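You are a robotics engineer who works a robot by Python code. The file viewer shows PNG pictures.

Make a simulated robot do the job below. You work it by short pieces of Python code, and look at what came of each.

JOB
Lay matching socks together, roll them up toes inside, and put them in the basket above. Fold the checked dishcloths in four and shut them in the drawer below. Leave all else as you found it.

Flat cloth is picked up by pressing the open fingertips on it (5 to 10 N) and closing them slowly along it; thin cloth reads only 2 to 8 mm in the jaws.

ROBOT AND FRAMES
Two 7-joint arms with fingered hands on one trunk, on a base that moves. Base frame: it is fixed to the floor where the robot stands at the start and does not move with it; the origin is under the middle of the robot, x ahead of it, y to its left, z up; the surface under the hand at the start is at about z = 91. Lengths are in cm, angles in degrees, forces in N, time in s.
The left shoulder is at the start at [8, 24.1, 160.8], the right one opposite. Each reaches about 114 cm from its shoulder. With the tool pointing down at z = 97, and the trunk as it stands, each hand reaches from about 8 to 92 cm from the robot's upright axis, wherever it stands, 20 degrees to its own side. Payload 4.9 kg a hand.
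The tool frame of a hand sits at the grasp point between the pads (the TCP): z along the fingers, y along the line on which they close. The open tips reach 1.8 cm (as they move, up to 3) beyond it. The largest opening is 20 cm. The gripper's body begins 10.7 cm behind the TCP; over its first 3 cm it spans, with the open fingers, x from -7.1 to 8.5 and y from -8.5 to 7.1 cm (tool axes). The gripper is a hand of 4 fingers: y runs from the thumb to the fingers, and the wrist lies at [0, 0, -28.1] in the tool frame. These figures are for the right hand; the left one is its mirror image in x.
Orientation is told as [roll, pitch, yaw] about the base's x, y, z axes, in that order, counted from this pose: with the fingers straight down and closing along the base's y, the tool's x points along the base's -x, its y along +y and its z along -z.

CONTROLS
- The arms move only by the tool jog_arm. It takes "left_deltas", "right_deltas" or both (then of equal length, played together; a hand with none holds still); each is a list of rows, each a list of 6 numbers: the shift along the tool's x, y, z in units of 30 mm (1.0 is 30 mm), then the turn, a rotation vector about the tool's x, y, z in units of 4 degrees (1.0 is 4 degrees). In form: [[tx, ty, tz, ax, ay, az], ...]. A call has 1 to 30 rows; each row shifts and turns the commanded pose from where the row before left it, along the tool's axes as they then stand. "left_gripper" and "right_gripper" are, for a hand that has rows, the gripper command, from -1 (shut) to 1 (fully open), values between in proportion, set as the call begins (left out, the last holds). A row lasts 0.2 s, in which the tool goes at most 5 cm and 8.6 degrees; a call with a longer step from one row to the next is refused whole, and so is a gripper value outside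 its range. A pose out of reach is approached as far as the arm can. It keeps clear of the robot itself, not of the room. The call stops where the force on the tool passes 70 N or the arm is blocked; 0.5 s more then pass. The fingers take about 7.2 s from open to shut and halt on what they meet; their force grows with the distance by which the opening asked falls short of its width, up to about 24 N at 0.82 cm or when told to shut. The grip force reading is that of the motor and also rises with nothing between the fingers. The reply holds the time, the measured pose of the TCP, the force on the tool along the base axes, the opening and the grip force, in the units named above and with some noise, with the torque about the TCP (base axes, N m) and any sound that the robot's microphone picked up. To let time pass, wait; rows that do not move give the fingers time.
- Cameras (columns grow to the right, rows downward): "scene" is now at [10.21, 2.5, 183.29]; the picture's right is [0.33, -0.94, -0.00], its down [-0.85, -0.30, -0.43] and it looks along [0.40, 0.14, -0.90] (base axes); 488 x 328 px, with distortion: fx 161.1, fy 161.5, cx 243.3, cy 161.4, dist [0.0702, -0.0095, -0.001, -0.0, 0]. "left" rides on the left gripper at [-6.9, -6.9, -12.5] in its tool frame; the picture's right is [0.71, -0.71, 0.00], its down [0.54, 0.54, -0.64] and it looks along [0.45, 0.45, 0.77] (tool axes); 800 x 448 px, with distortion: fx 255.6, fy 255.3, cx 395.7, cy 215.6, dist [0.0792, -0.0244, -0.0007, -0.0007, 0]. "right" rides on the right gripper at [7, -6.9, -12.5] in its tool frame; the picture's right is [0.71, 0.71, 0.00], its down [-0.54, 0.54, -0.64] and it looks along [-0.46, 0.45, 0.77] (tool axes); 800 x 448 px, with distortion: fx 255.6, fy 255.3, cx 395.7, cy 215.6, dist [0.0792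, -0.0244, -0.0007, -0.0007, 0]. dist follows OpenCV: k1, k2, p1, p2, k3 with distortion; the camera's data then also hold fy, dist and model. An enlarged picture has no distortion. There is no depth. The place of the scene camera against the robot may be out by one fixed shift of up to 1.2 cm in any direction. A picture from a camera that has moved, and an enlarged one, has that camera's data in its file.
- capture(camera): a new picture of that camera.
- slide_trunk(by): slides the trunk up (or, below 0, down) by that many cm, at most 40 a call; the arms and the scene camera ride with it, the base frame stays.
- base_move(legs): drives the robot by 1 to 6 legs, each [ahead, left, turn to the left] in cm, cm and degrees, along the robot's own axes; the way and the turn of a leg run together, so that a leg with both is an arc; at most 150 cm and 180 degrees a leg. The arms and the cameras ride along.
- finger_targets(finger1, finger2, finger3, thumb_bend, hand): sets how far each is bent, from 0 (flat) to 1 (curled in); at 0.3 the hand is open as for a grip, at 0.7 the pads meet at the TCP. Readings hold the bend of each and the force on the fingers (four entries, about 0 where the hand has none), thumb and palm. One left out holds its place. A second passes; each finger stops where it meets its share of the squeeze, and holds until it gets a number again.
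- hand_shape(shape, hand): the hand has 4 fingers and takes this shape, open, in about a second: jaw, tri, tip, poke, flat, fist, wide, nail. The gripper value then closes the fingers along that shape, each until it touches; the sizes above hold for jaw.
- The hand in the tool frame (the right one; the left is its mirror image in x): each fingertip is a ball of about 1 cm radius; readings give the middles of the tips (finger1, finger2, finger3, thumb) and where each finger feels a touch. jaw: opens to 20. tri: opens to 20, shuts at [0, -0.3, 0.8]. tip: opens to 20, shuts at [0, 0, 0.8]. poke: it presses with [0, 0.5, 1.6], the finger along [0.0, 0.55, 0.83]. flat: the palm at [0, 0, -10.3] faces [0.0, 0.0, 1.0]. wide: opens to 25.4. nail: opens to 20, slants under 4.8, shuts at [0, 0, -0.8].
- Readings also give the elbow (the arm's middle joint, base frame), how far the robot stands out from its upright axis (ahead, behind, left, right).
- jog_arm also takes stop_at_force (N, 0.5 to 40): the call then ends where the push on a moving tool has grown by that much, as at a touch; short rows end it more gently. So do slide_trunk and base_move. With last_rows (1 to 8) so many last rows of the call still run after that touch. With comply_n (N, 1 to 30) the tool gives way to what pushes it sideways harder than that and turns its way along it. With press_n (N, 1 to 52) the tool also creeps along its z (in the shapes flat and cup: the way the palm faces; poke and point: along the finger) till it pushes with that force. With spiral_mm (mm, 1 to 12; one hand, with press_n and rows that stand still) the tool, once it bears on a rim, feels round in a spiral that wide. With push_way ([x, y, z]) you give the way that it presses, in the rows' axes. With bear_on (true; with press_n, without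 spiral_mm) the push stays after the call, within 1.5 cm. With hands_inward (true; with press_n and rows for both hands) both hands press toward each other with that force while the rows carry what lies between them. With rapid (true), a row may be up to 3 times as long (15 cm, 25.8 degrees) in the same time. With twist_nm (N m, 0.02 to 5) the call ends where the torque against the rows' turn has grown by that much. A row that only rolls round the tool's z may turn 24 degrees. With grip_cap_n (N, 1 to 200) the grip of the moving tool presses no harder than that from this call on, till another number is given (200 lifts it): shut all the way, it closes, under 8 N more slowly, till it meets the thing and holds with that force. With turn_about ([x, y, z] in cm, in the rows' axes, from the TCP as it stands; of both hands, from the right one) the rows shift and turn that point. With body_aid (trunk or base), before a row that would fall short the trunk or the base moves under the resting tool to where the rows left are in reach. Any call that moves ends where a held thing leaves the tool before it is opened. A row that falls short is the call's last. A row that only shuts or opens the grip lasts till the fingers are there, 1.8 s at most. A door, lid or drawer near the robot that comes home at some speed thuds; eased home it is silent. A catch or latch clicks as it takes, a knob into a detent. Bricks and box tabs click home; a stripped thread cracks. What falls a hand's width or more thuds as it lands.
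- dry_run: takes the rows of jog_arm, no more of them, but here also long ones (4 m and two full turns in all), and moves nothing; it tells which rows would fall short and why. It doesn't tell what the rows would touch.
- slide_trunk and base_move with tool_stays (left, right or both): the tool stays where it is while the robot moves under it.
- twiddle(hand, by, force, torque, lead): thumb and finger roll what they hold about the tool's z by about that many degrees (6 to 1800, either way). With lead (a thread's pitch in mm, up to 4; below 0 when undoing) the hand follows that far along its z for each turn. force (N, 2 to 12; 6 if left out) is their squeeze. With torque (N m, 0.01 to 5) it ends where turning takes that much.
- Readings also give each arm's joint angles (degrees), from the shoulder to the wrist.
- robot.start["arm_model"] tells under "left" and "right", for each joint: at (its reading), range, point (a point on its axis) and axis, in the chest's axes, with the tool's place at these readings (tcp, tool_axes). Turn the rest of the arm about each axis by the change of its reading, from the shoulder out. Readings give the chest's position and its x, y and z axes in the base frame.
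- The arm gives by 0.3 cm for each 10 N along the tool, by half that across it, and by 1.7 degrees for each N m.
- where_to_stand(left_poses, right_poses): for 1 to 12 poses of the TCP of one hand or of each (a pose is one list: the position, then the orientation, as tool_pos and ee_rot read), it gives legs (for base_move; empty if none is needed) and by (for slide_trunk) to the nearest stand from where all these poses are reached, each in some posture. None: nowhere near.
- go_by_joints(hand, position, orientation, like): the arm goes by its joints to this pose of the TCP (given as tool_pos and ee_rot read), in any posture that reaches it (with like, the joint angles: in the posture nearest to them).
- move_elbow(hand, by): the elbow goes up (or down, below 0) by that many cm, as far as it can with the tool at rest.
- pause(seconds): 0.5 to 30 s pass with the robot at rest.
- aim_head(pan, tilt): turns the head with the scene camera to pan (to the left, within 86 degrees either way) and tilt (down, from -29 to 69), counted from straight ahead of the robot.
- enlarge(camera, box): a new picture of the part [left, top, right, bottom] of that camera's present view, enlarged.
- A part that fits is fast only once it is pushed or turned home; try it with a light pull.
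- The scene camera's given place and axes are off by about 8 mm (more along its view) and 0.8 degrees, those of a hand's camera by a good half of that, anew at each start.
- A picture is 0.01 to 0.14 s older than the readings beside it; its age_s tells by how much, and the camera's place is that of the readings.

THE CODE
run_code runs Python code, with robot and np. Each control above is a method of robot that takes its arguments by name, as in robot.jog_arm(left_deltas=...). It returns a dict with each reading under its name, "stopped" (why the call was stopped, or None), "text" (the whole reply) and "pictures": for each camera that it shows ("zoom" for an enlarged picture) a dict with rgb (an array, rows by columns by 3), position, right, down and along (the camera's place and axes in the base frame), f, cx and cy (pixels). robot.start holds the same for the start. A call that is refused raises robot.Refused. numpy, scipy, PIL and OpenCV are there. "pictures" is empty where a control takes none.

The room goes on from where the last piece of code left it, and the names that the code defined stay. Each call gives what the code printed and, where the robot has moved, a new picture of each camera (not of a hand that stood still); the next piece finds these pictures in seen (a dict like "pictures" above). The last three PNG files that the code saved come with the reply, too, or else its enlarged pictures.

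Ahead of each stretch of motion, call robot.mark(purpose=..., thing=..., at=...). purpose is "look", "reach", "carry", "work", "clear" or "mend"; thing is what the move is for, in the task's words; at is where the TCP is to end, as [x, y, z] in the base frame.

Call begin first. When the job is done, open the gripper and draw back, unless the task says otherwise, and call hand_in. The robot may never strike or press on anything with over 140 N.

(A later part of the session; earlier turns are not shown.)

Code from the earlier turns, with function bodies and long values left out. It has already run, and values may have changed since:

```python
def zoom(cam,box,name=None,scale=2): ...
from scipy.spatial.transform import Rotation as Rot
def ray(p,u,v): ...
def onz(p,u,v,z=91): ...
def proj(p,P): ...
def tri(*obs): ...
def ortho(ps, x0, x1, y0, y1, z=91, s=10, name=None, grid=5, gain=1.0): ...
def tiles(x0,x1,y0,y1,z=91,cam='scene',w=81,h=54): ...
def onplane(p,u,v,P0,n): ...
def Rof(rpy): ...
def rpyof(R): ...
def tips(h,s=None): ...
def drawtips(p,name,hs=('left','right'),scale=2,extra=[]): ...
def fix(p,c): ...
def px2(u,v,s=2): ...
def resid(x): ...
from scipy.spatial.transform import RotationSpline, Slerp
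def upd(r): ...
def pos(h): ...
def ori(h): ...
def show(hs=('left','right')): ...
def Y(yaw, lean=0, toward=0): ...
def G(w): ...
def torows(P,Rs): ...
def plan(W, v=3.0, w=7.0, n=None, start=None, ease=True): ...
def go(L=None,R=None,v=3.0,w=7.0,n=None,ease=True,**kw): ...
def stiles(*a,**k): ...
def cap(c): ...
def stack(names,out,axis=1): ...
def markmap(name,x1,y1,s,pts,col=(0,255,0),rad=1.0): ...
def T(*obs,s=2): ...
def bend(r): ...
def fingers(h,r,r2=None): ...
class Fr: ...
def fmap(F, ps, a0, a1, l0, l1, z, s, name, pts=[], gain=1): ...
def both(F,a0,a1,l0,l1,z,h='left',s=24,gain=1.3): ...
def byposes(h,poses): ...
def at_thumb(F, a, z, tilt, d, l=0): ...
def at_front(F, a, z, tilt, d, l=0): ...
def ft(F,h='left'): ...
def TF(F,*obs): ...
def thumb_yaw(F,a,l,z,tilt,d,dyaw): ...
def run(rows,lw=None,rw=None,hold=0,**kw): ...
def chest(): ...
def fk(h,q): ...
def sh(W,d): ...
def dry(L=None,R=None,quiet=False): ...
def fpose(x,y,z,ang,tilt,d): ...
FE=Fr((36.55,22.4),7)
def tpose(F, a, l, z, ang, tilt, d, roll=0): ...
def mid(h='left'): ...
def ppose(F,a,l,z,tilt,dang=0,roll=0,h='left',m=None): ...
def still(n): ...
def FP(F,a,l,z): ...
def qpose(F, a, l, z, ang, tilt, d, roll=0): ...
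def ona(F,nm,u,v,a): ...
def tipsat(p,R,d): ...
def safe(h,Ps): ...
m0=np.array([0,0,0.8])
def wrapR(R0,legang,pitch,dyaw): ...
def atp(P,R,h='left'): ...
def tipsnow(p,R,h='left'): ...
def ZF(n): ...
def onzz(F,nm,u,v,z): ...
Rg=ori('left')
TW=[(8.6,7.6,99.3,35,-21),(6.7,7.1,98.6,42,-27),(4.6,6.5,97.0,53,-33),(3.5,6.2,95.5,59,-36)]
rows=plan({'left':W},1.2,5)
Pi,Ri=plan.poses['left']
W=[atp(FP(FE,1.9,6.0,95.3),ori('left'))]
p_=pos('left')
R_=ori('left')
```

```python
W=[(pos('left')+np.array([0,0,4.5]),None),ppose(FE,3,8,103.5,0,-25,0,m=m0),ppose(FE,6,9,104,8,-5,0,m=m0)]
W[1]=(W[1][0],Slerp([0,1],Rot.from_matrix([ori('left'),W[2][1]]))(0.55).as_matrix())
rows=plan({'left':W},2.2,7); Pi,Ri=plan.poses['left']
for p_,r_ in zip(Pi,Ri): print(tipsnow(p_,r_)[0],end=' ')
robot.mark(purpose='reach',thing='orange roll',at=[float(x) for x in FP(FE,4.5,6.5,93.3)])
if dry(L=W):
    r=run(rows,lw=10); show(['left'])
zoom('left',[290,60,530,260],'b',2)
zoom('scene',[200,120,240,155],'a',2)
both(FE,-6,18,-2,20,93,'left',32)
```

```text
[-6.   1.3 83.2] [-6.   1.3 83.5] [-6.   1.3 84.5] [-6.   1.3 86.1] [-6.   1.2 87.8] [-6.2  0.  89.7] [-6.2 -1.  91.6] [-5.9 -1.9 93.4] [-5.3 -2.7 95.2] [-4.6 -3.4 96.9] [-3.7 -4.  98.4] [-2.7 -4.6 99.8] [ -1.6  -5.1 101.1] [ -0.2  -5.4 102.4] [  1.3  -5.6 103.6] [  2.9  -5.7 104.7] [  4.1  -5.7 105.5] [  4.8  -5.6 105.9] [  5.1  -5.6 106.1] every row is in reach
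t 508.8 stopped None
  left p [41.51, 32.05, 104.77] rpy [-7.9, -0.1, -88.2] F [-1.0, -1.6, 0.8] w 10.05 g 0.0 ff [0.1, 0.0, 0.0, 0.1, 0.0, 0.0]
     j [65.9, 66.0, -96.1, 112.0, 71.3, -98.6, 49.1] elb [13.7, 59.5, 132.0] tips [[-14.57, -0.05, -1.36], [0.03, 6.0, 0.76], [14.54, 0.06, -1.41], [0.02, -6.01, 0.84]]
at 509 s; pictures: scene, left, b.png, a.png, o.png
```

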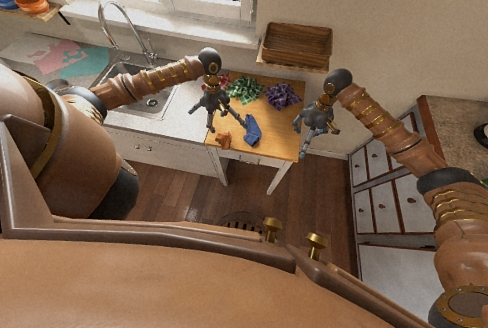

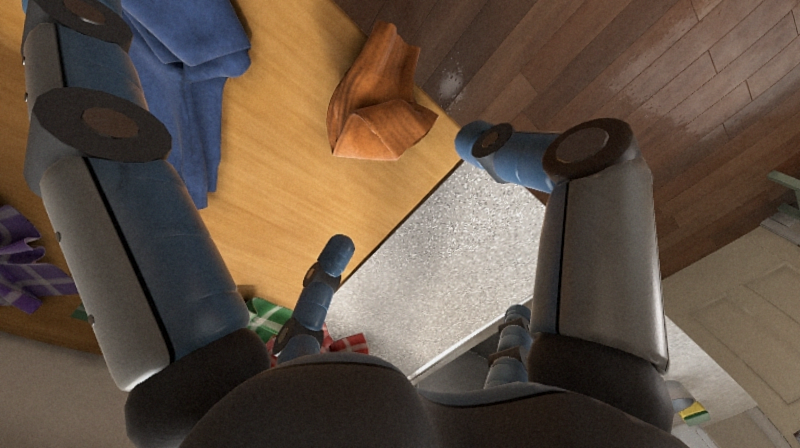

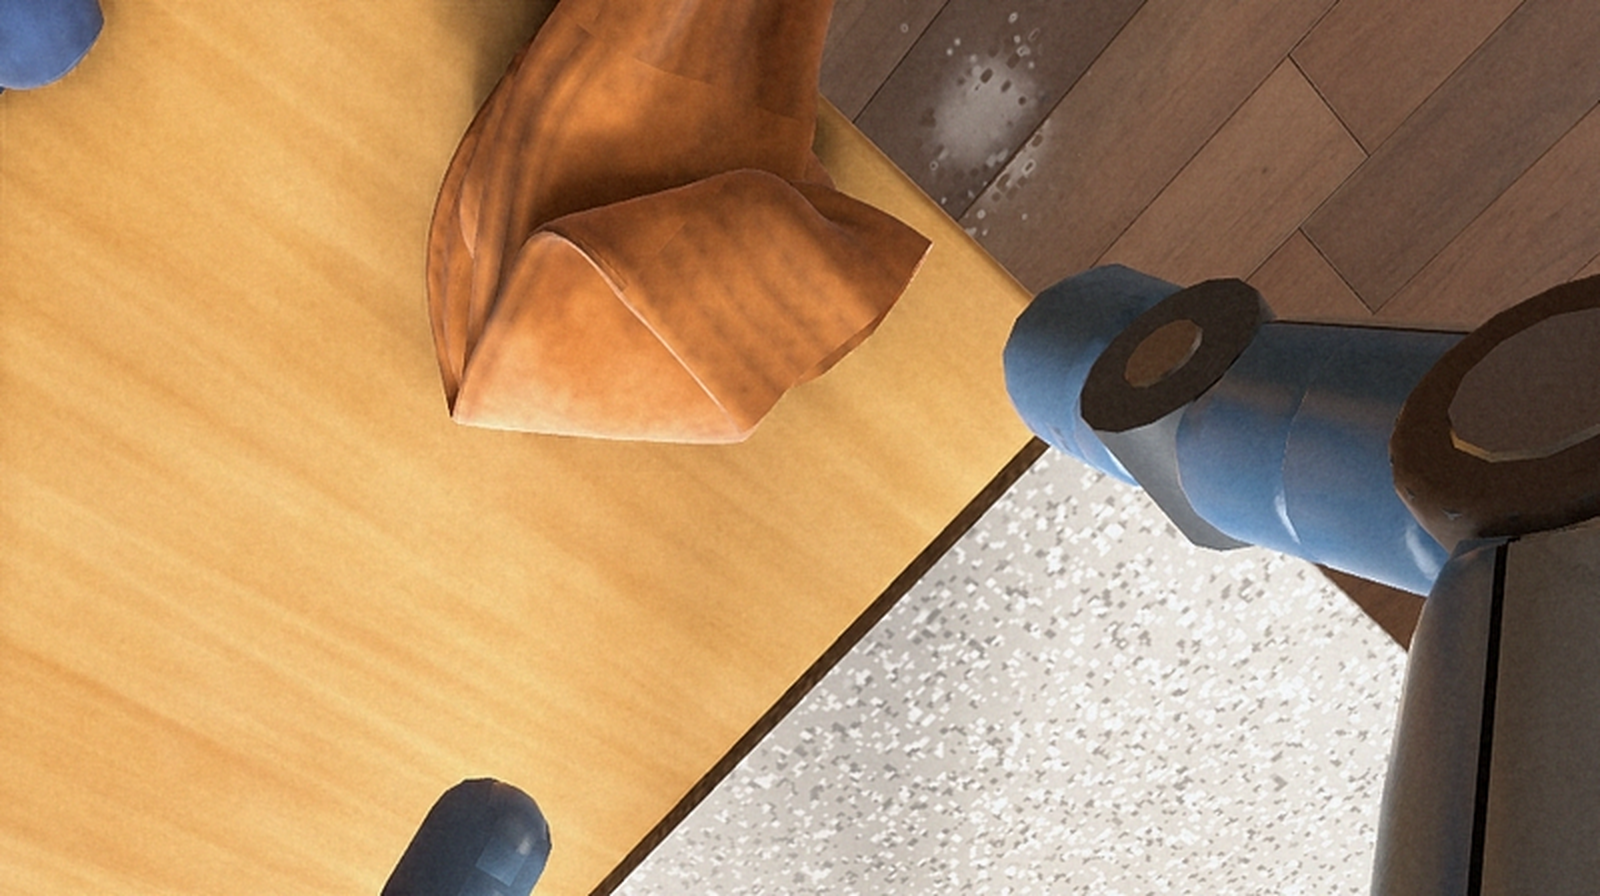

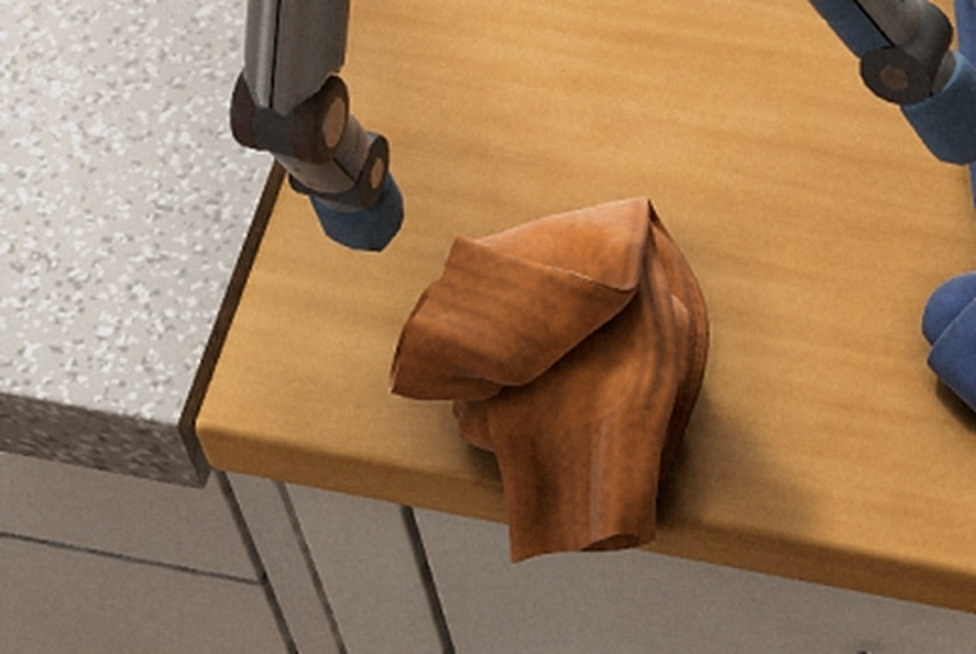

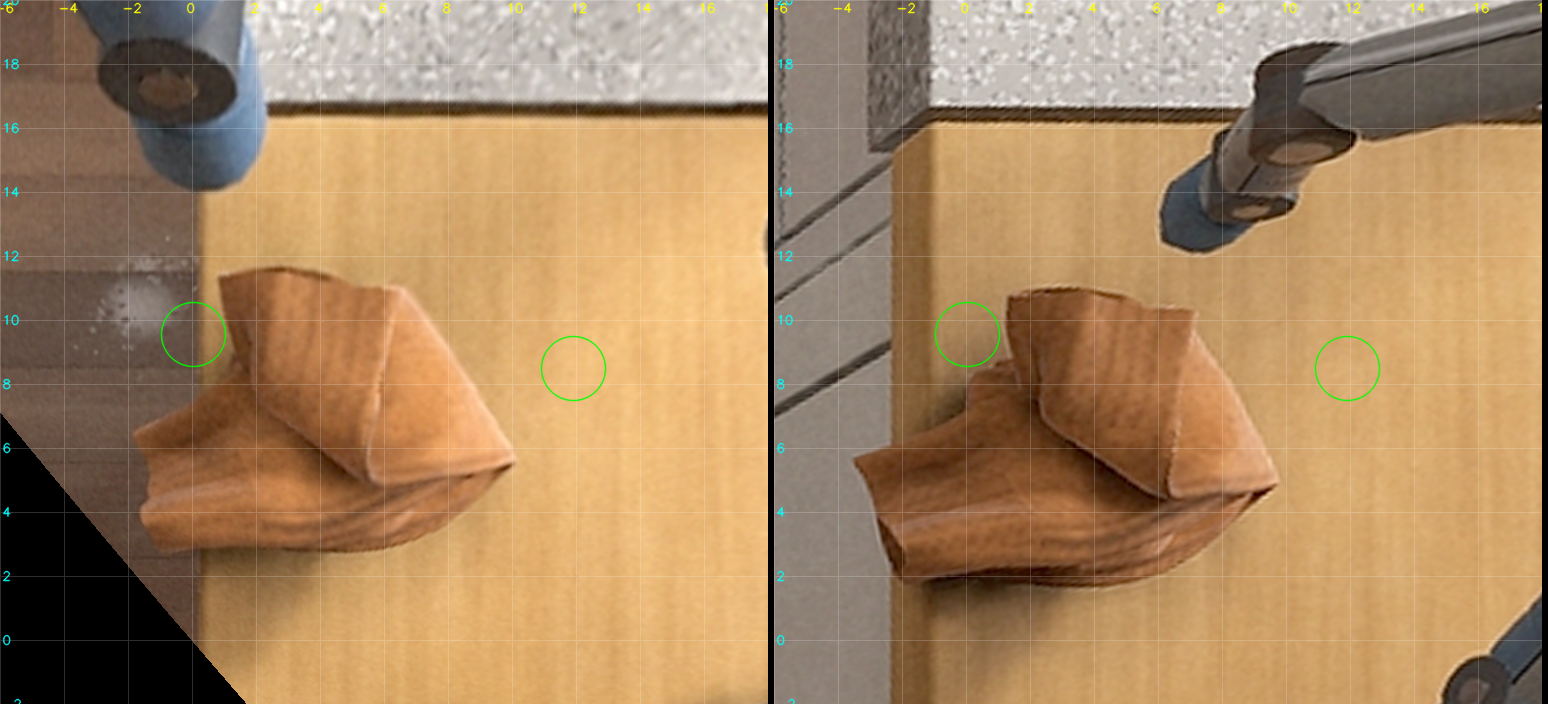

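```python
d=9.0
hd=7+58
def q_(a,l,z,t=30): return qpose(FE,a,l,z,hd,t,d,0)
W=[q_(6.3,14.5,98,26),q_(5.6,13.6,93.9),q_(4.0,10.9,93.8)]
for P in W: print(tipsat(*P,d).tolist())
robot.mark(purpose='mend',thing='orange socks: turn the lower cuff back',at=[float(x) for x in W[-1][0]])
if dry(L=W):
    r=go(L=W,v=1.8,lw=d-1.9); show(['left']); ft(FE)
zoom('left',[290,90,530,290],'b',2)
zoom('scene',[200,120,240,155],'a',2)
```

```text
[[17.0, 4.2, 101.9], [6.3, 14.5, 98.0], [-7.7, 19.6, 101.9], [2.0, 7.6, 101.9]]
[[16.5, 3.5, 98.0], [5.6, 13.6, 93.9], [-8.3, 18.9, 98.0], [1.5, 7.0, 98.4]]
[[14.9, 0.8, 97.9], [4.0, 10.9, 93.8], [-9.9, 16.2, 97.9], [-0.1, 4.3, 98.3]]
every row is in reach
t 512.5 stopped None
  left p [37.68, 30.6, 96.73] rpy [-29.8, 0.1, -25.0] F [-1.1, -1.5, 1.2] w 6.97 g 0.0 ff [0.0, 0.1, 0.0, 0.1, 0.0, 0.0]
     j [79.1, 48.4, -94.0, 101.6, 78.2, -95.4, 89.9] elb [3.7, 55.9, 120.7] tips [[-14.38, 0.07, -1.11], [-0.08, 4.52, 0.84], [14.48, -0.03, -1.27], [-0.03, -4.51, 0.81]]
front,rear: [array([ 4.04, 10.93, 93.75]), array([-0.14,  4.32, 98.27])]
at 513 s; pictures: scene, left, b.png, a.png
```

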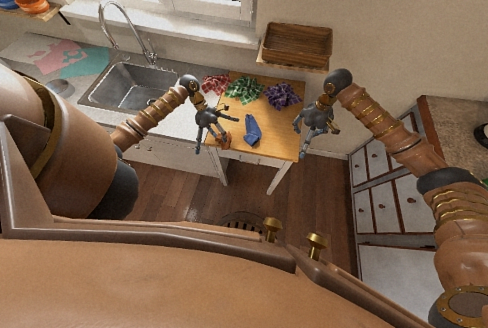

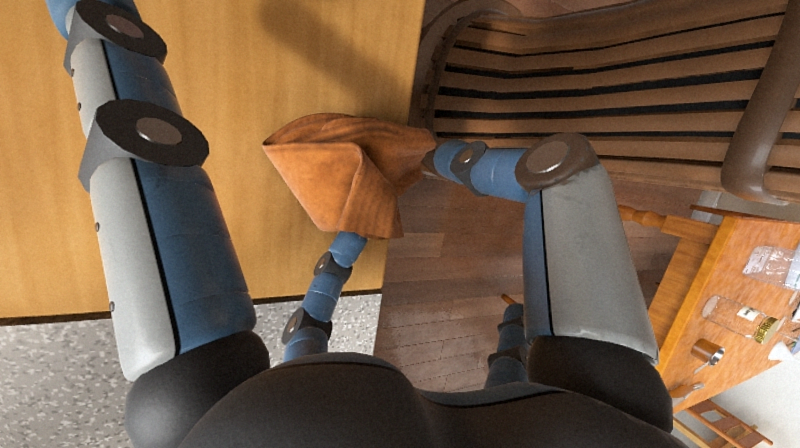

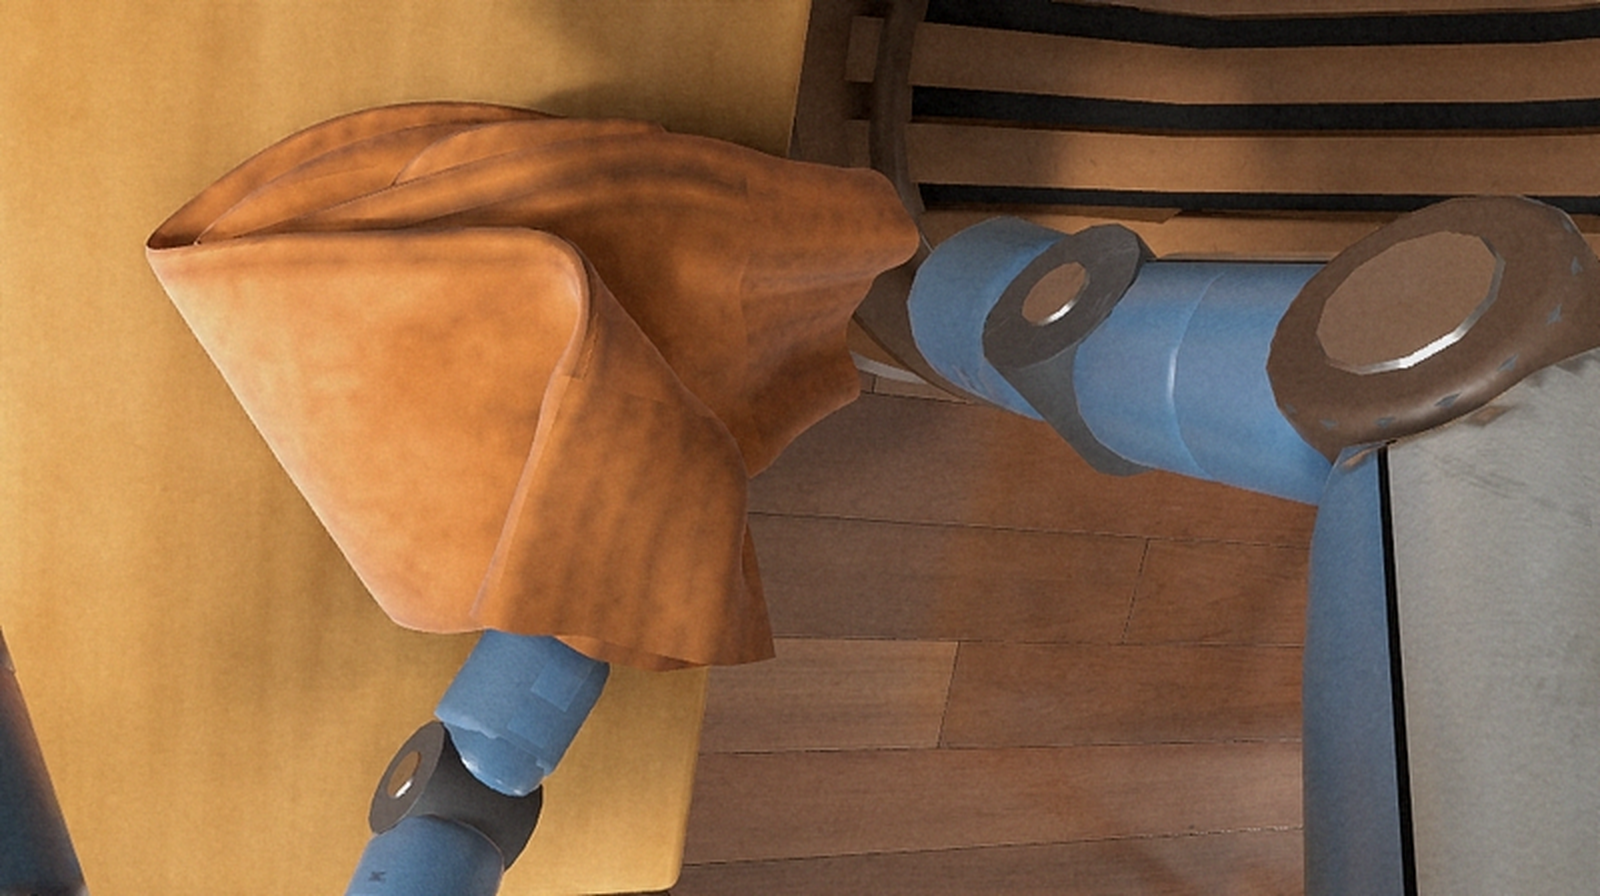

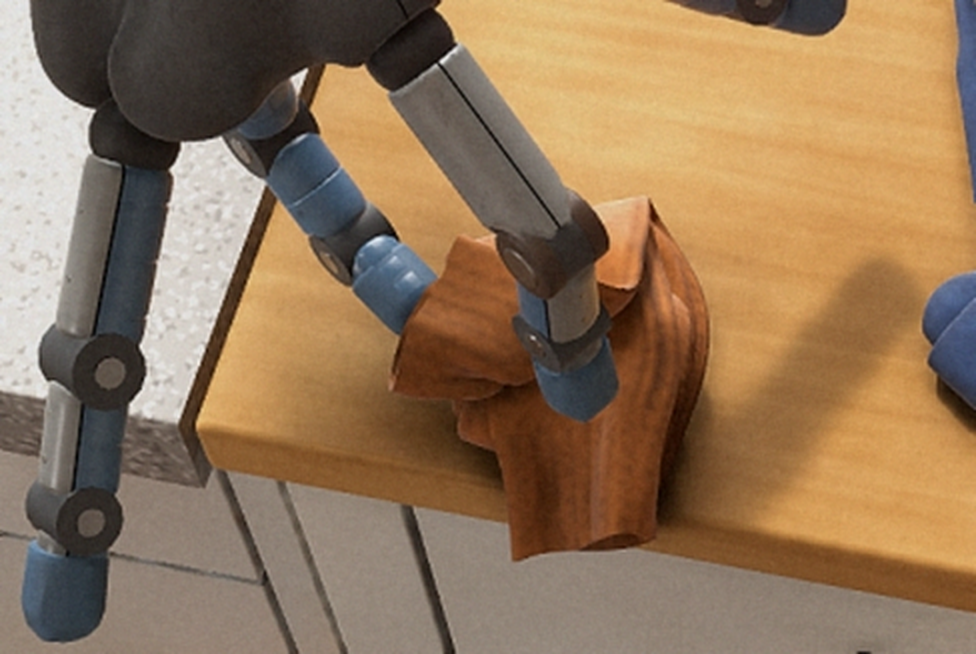

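```python
W=[q_(3.6,10.3,94.6),q_(3.3,9.4,95.9,27),q_(2.7,8.3,97.0,22),q_(1.8,7.0,97.5,16),q_(0.9,5.8,97.1,12)]
robot.mark(purpose='mend',thing='orange socks: turn the lower cuff back',at=[float(x) for x in W[-1][0]])
r=go(L=W,v=0.8,w=4); show(['left']); ft(FE)
zoom('left',[290,90,530,290],'b',2)
zoom('scene',[200,120,240,155],'a',2)
```

```text
t 515.6 stopped None
  left p [34.91, 24.4, 98.88] rpy [-12.1, -0.2, -25.1] F [-0.2, -1.0, 1.9] w 6.99 g 0.1 ff [0.0, 0.0, 0.0, 0.0, 0.1, 0.0]
     j [76.5, 49.8, -101.4, 120.4, 61.0, -96.9, 110.6] elb [5.1, 55.9, 121.1] tips [[-14.38, 0.07, -1.11], [-0.08, 4.52, 0.84], [14.48, -0.03, -1.27], [-0.03, -4.51, 0.81]]
front,rear: [array([ 0.94,  5.73, 97.11]), array([-3.79, -1.71, 99.03])]
at 516 s; pictures: scene, left, b.png, a.png
```

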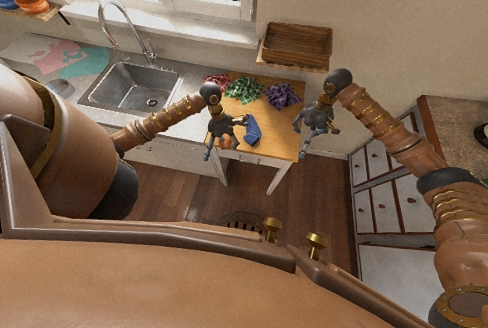

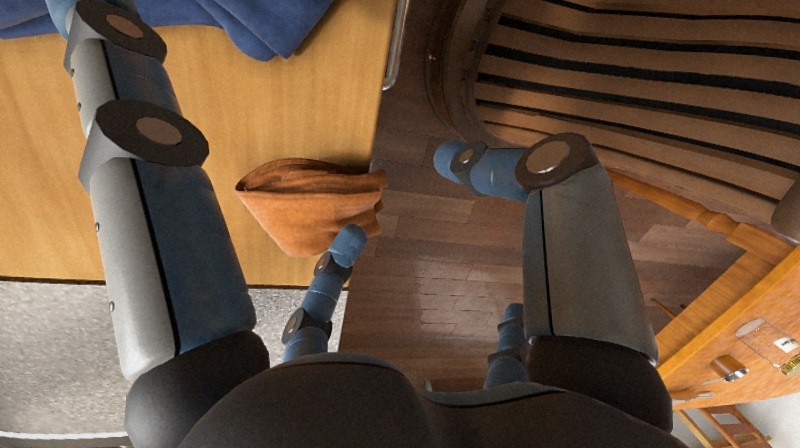

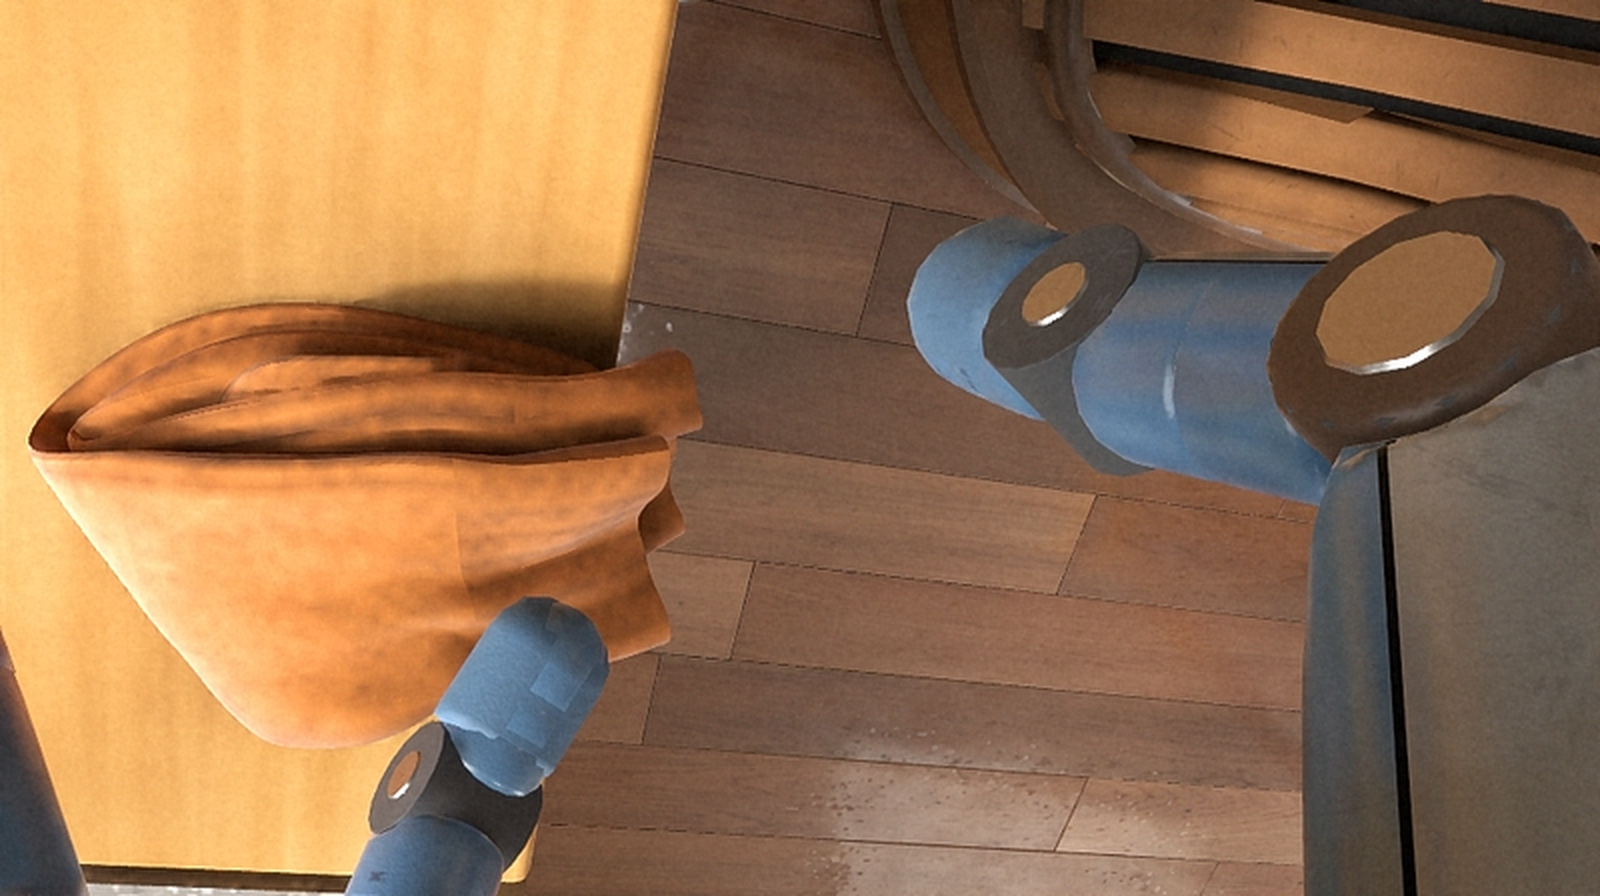

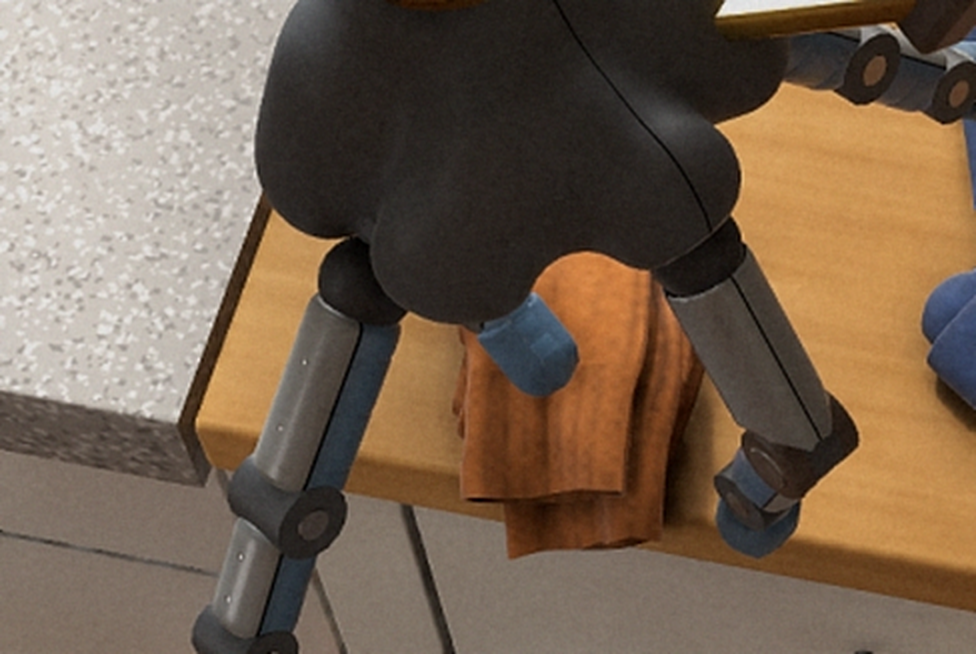

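```python
print(TF(FE,('b',670,640),('a',465,497)),TF(FE,('b',668,440),('a',622,490)),TF(FE,('b',682,535),('a',510,558)),TF(FE,('b',690,355),('a',662,540)))
d=9.0
W=[qpose(FE,1.5,5.5,99.5,40,0,d,0),tpose(FE,-5.2,5.8,94.5,5,-25,d,4),tpose(FE,-4.8,5.8,91.0,-4,-37,d,6),tpose(FE,-1.7,5.8,90.6,-4,-39,d,6)]
for P in W: print(tipsat(*P,d).tolist())
dry(L=W)
```

```text
(array([-2.01,  7.51, 93.71]), [0.18, 0.18]) (array([-1.09,  3.  , 94.18]), [0.21, 0.21]) (array([-2.37,  6.46, 91.09]), [0.27, 0.27]) (array([-1.5 ,  1.94, 92.36]), [0.32, 0.32])
[[5.7, -9.2, 101.7], [1.5, 5.5, 99.5], [-10.2, 15.3, 101.6], [-6.0, 0.6, 99.5]]
[[-2.6, -9.1, 97.4], [2.9, 5.3, 98.3], [-1.5, 20.0, 99.3], [-5.2, 5.8, 94.5]]
[[-5.4, -9.3, 93.9], [2.1, 3.9, 96.4], [0.2, 19.1, 96.9], [-4.8, 5.8, 91.0]]
[[-2.5, -9.3, 93.6], [5.1, 3.9, 96.2], [3.1, 19.2, 96.6], [-1.7, 5.8, 90.6]]
every row is in reach
at 516 s; pictures: scene
```

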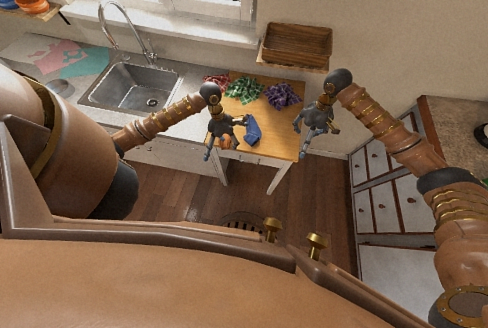

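```python
d=10.5
W=[qpose(FE,1.5,5.2,99.5,40,-3,d,0),tpose(FE,-5.4,5.1,93.8,3,-27,d,4),tpose(FE,-4.8,5.1,89.6,-6,-39,d,6),tpose(FE,-1.4,5.1,89.3,-6,-41,d,6)]
robot.mark(purpose='mend',thing='orange socks: take both cuffs to roll them again, tighter',at=[float(x) for x in W[-1][0]])
for P in W: print(tipsat(*P,d).tolist())
if dry(L=W):
    r=go(L=W,v=2.0,lw=d-1.9); show(['left']); ft(FE)
zoom('left',[290,90,530,290],'b',2)
```

```text
[[5.0, -10.0, 101.4], [1.5, 5.2, 99.5], [-10.9, 14.5, 101.3], [-7.3, -0.5, 99.0]]
[[-2.8, -10.0, 97.1], [3.9, 4.1, 98.6], [-0.7, 19.1, 99.1], [-5.4, 5.1, 93.8]]
[[-5.5, -10.2, 93.1], [3.0, 2.6, 96.2], [1.0, 18.1, 96.0], [-4.8, 5.1, 89.6]]
[[-2.3, -10.1, 92.8], [6.2, 2.6, 96.2], [4.3, 18.1, 95.8], [-1.4, 5.1, 89.3]]
every row is in reach
t 519.7 stopped None
  left p [37.98, 26.49, 93.4] rpy [40.6, 5.8, -96.2] F [-1.5, -1.0, 0.8] w 8.57 g 0.2 ff [0.0, 0.0, 0.1, 0.0, 0.0, 0.0]
     j [75.3, 67.6, -140.7, 129.5, -5.8, -66.4, 81.7] elb [6.0, 62.2, 130.6] tips [[-14.38, 0.07, -1.11], [0.0, 5.28, 0.76], [14.48, -0.03, -1.27], [0.05, -5.32, 0.78]]
front,rear: [array([ 6.24,  2.58, 96.24]), array([-1.42,  5.14, 89.37])]
at 520 s; pictures: scene, left, b.png
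```

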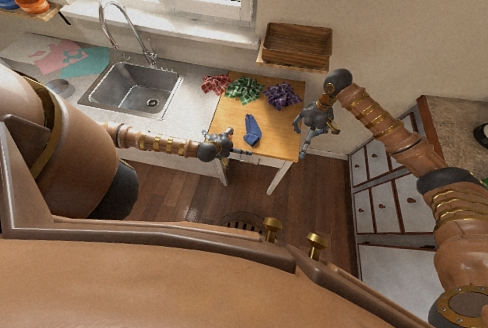

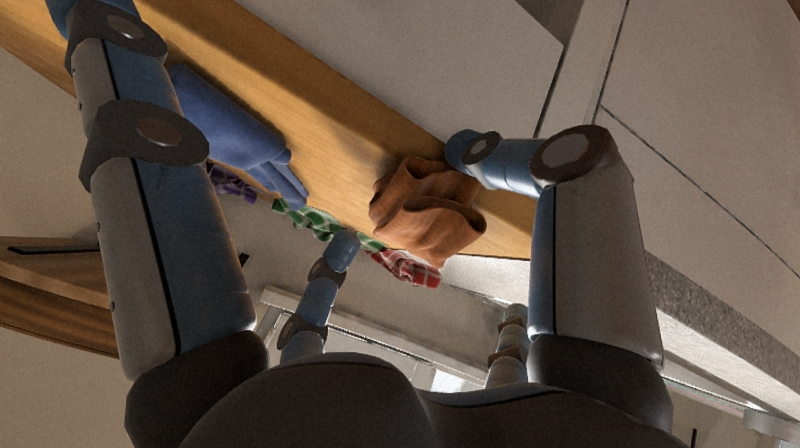

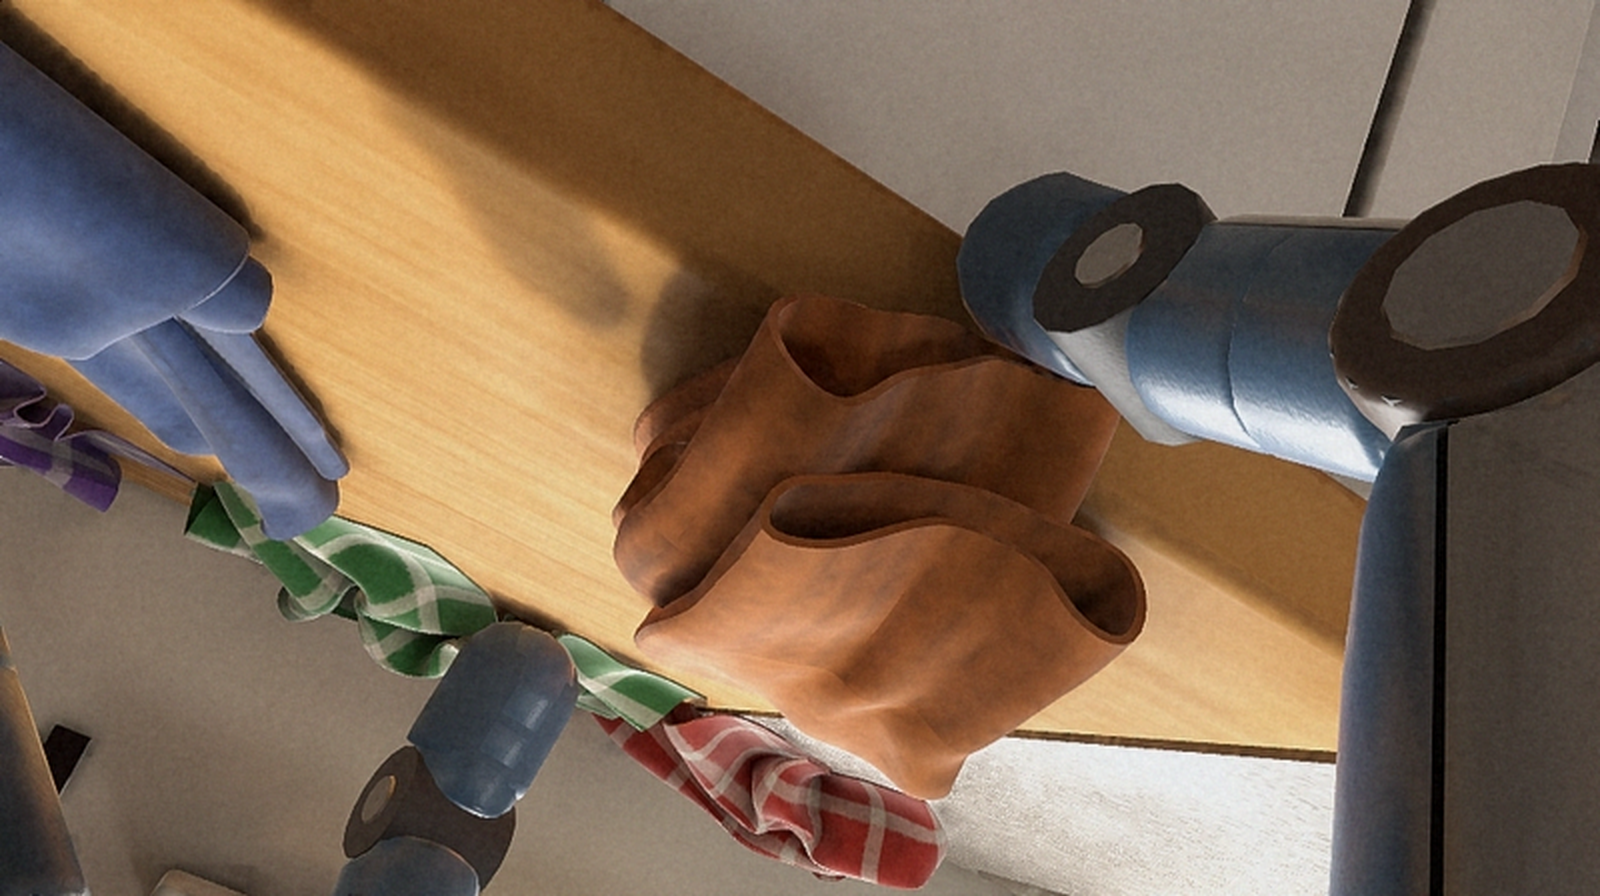

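```python
A=[(-1.35,90.1),(-1.35,90.9),(-1.35,91.7),(-1.35,92.5),(-1.3,93.3),(-1.15,94.0),(-0.9,94.7),(-0.6,95.3),(-0.3,95.8),(-0.1,96.1),(0,96.3),(0,96.3),(0,96.3)]
Ps=[tpose(FE,a,4.9,z,-6+0.4*k,-41,max(3.5,10.6-0.55*(k+1)),6-0.3*k) for k,(a,z) in enumerate(A)]
r=run(safe('left',Ps),lw=1.6); show(['left']); ft(FE)
zoom('left',[290,90,530,290],'b',2)
zoom('scene',[200,120,240,155],'a',2)
```

```text
max step 0.658158229322695 0.4999996344585125
t 522.8 stopped None
  left p [36.75, 27.24, 98.04] rpy [41.3, 2.7, -91.2] F [-0.8, -0.5, -1.0] w 1.52 g 0.1 ff [0.1, 0.0, 0.1, 0.0, 0.0, 0.0]
     j [79.0, 69.1, -138.7, 136.2, -3.6, -70.2, 83.5] elb [3.8, 63.5, 131.8] tips [[-14.56, 0.09, -1.29], [0.05, 1.68, 0.84], [14.14, 0.02, -0.93], [0.0, -1.83, 0.83]]
front,rear: [array([ 2.59,  4.55, 98.52]), array([-0.02,  4.98, 96.21])]
at 523 s; pictures: scene, left, b.png, a.png
```

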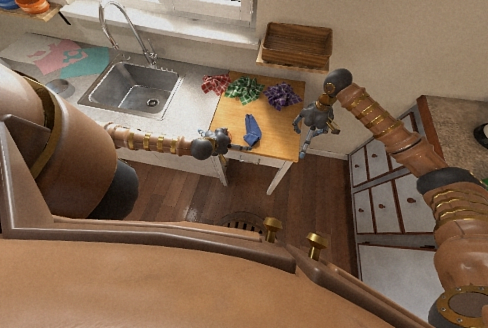

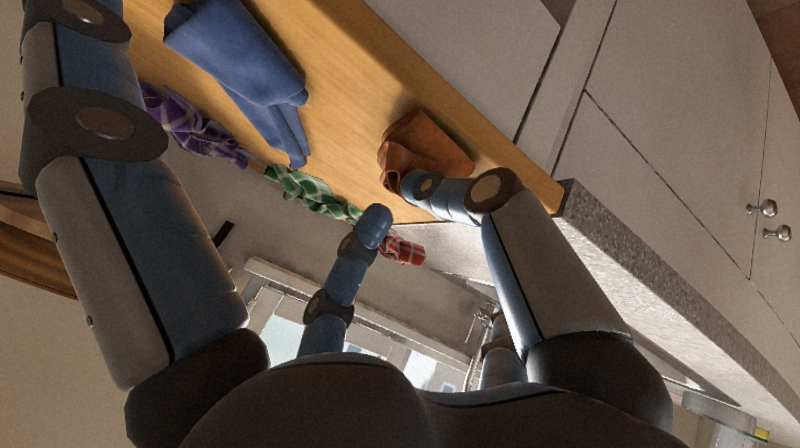

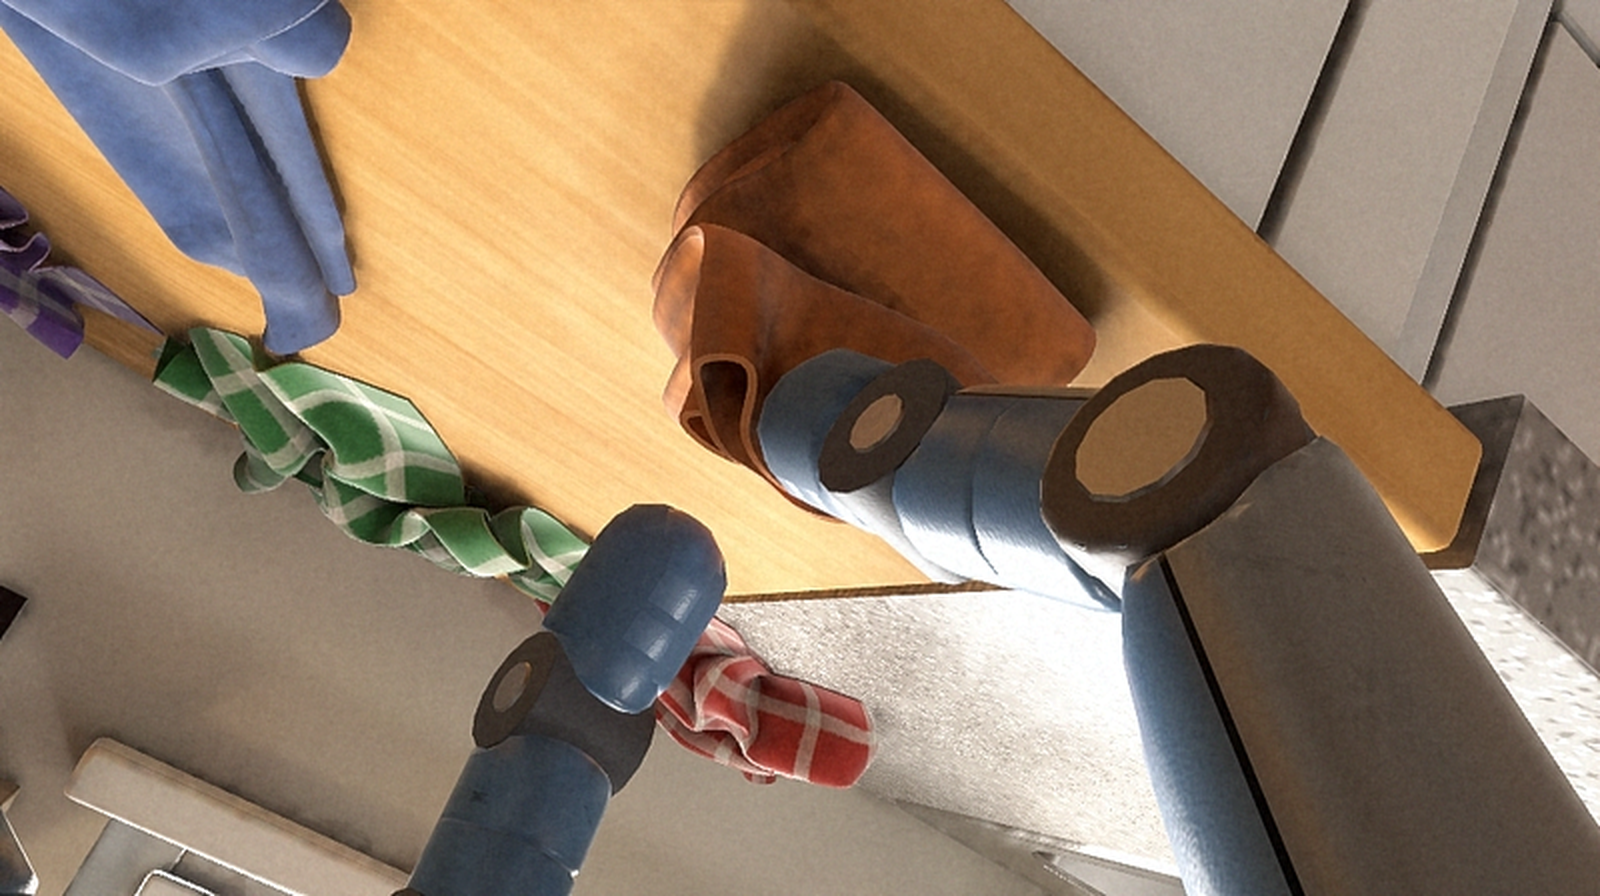

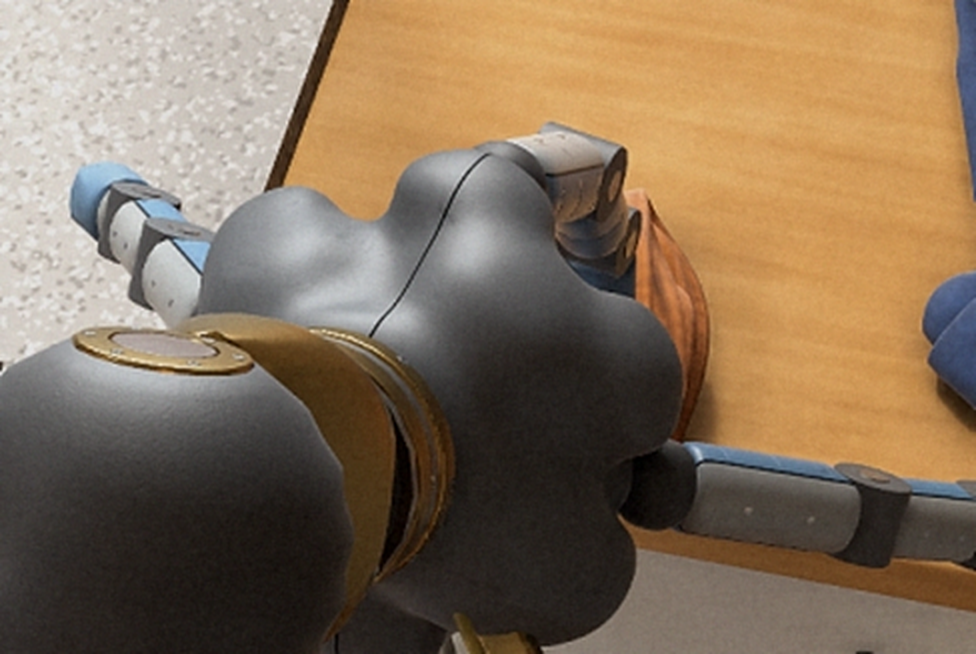

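```python
W=[tpose(FE,0.9,4.9,95.9,0,-34,4.6,2),tpose(FE,1.9,5.0,95.7,2,-24,4.8,1),tpose(FE,2.3,5.0,95.7,3,-12,4.8,0)]
r=go(L=W,v=0.6,w=5,lw=2.9); show(['left']); ft(FE)
zoom('left',[290,90,530,290],'b',2)
zoom('scene',[200,120,240,155],'a',2)
```

```text
t 525.1 stopped None
  left p [40.33, 27.74, 96.97] rpy [11.9, -0.1, -86.8] F [-1.6, -1.3, -0.2] w 2.87 g 0.1 ff [0.0, 0.1, 0.0, 0.0, 0.1, 0.1]
     j [65.2, 76.2, -119.8, 123.2, 49.1, -70.0, 72.7] elb [14.6, 61.6, 137.9] tips [[-14.62, 0.03, -1.31], [0.01, 2.42, 0.82], [14.49, -0.07, -1.19], [0.04, -2.49, 0.78]]
front,rear: [array([ 6.93,  4.68, 96.67]), array([ 2.13,  5.03, 95.69])]
at 525 s; pictures: scene, left, b.png, a.png
```

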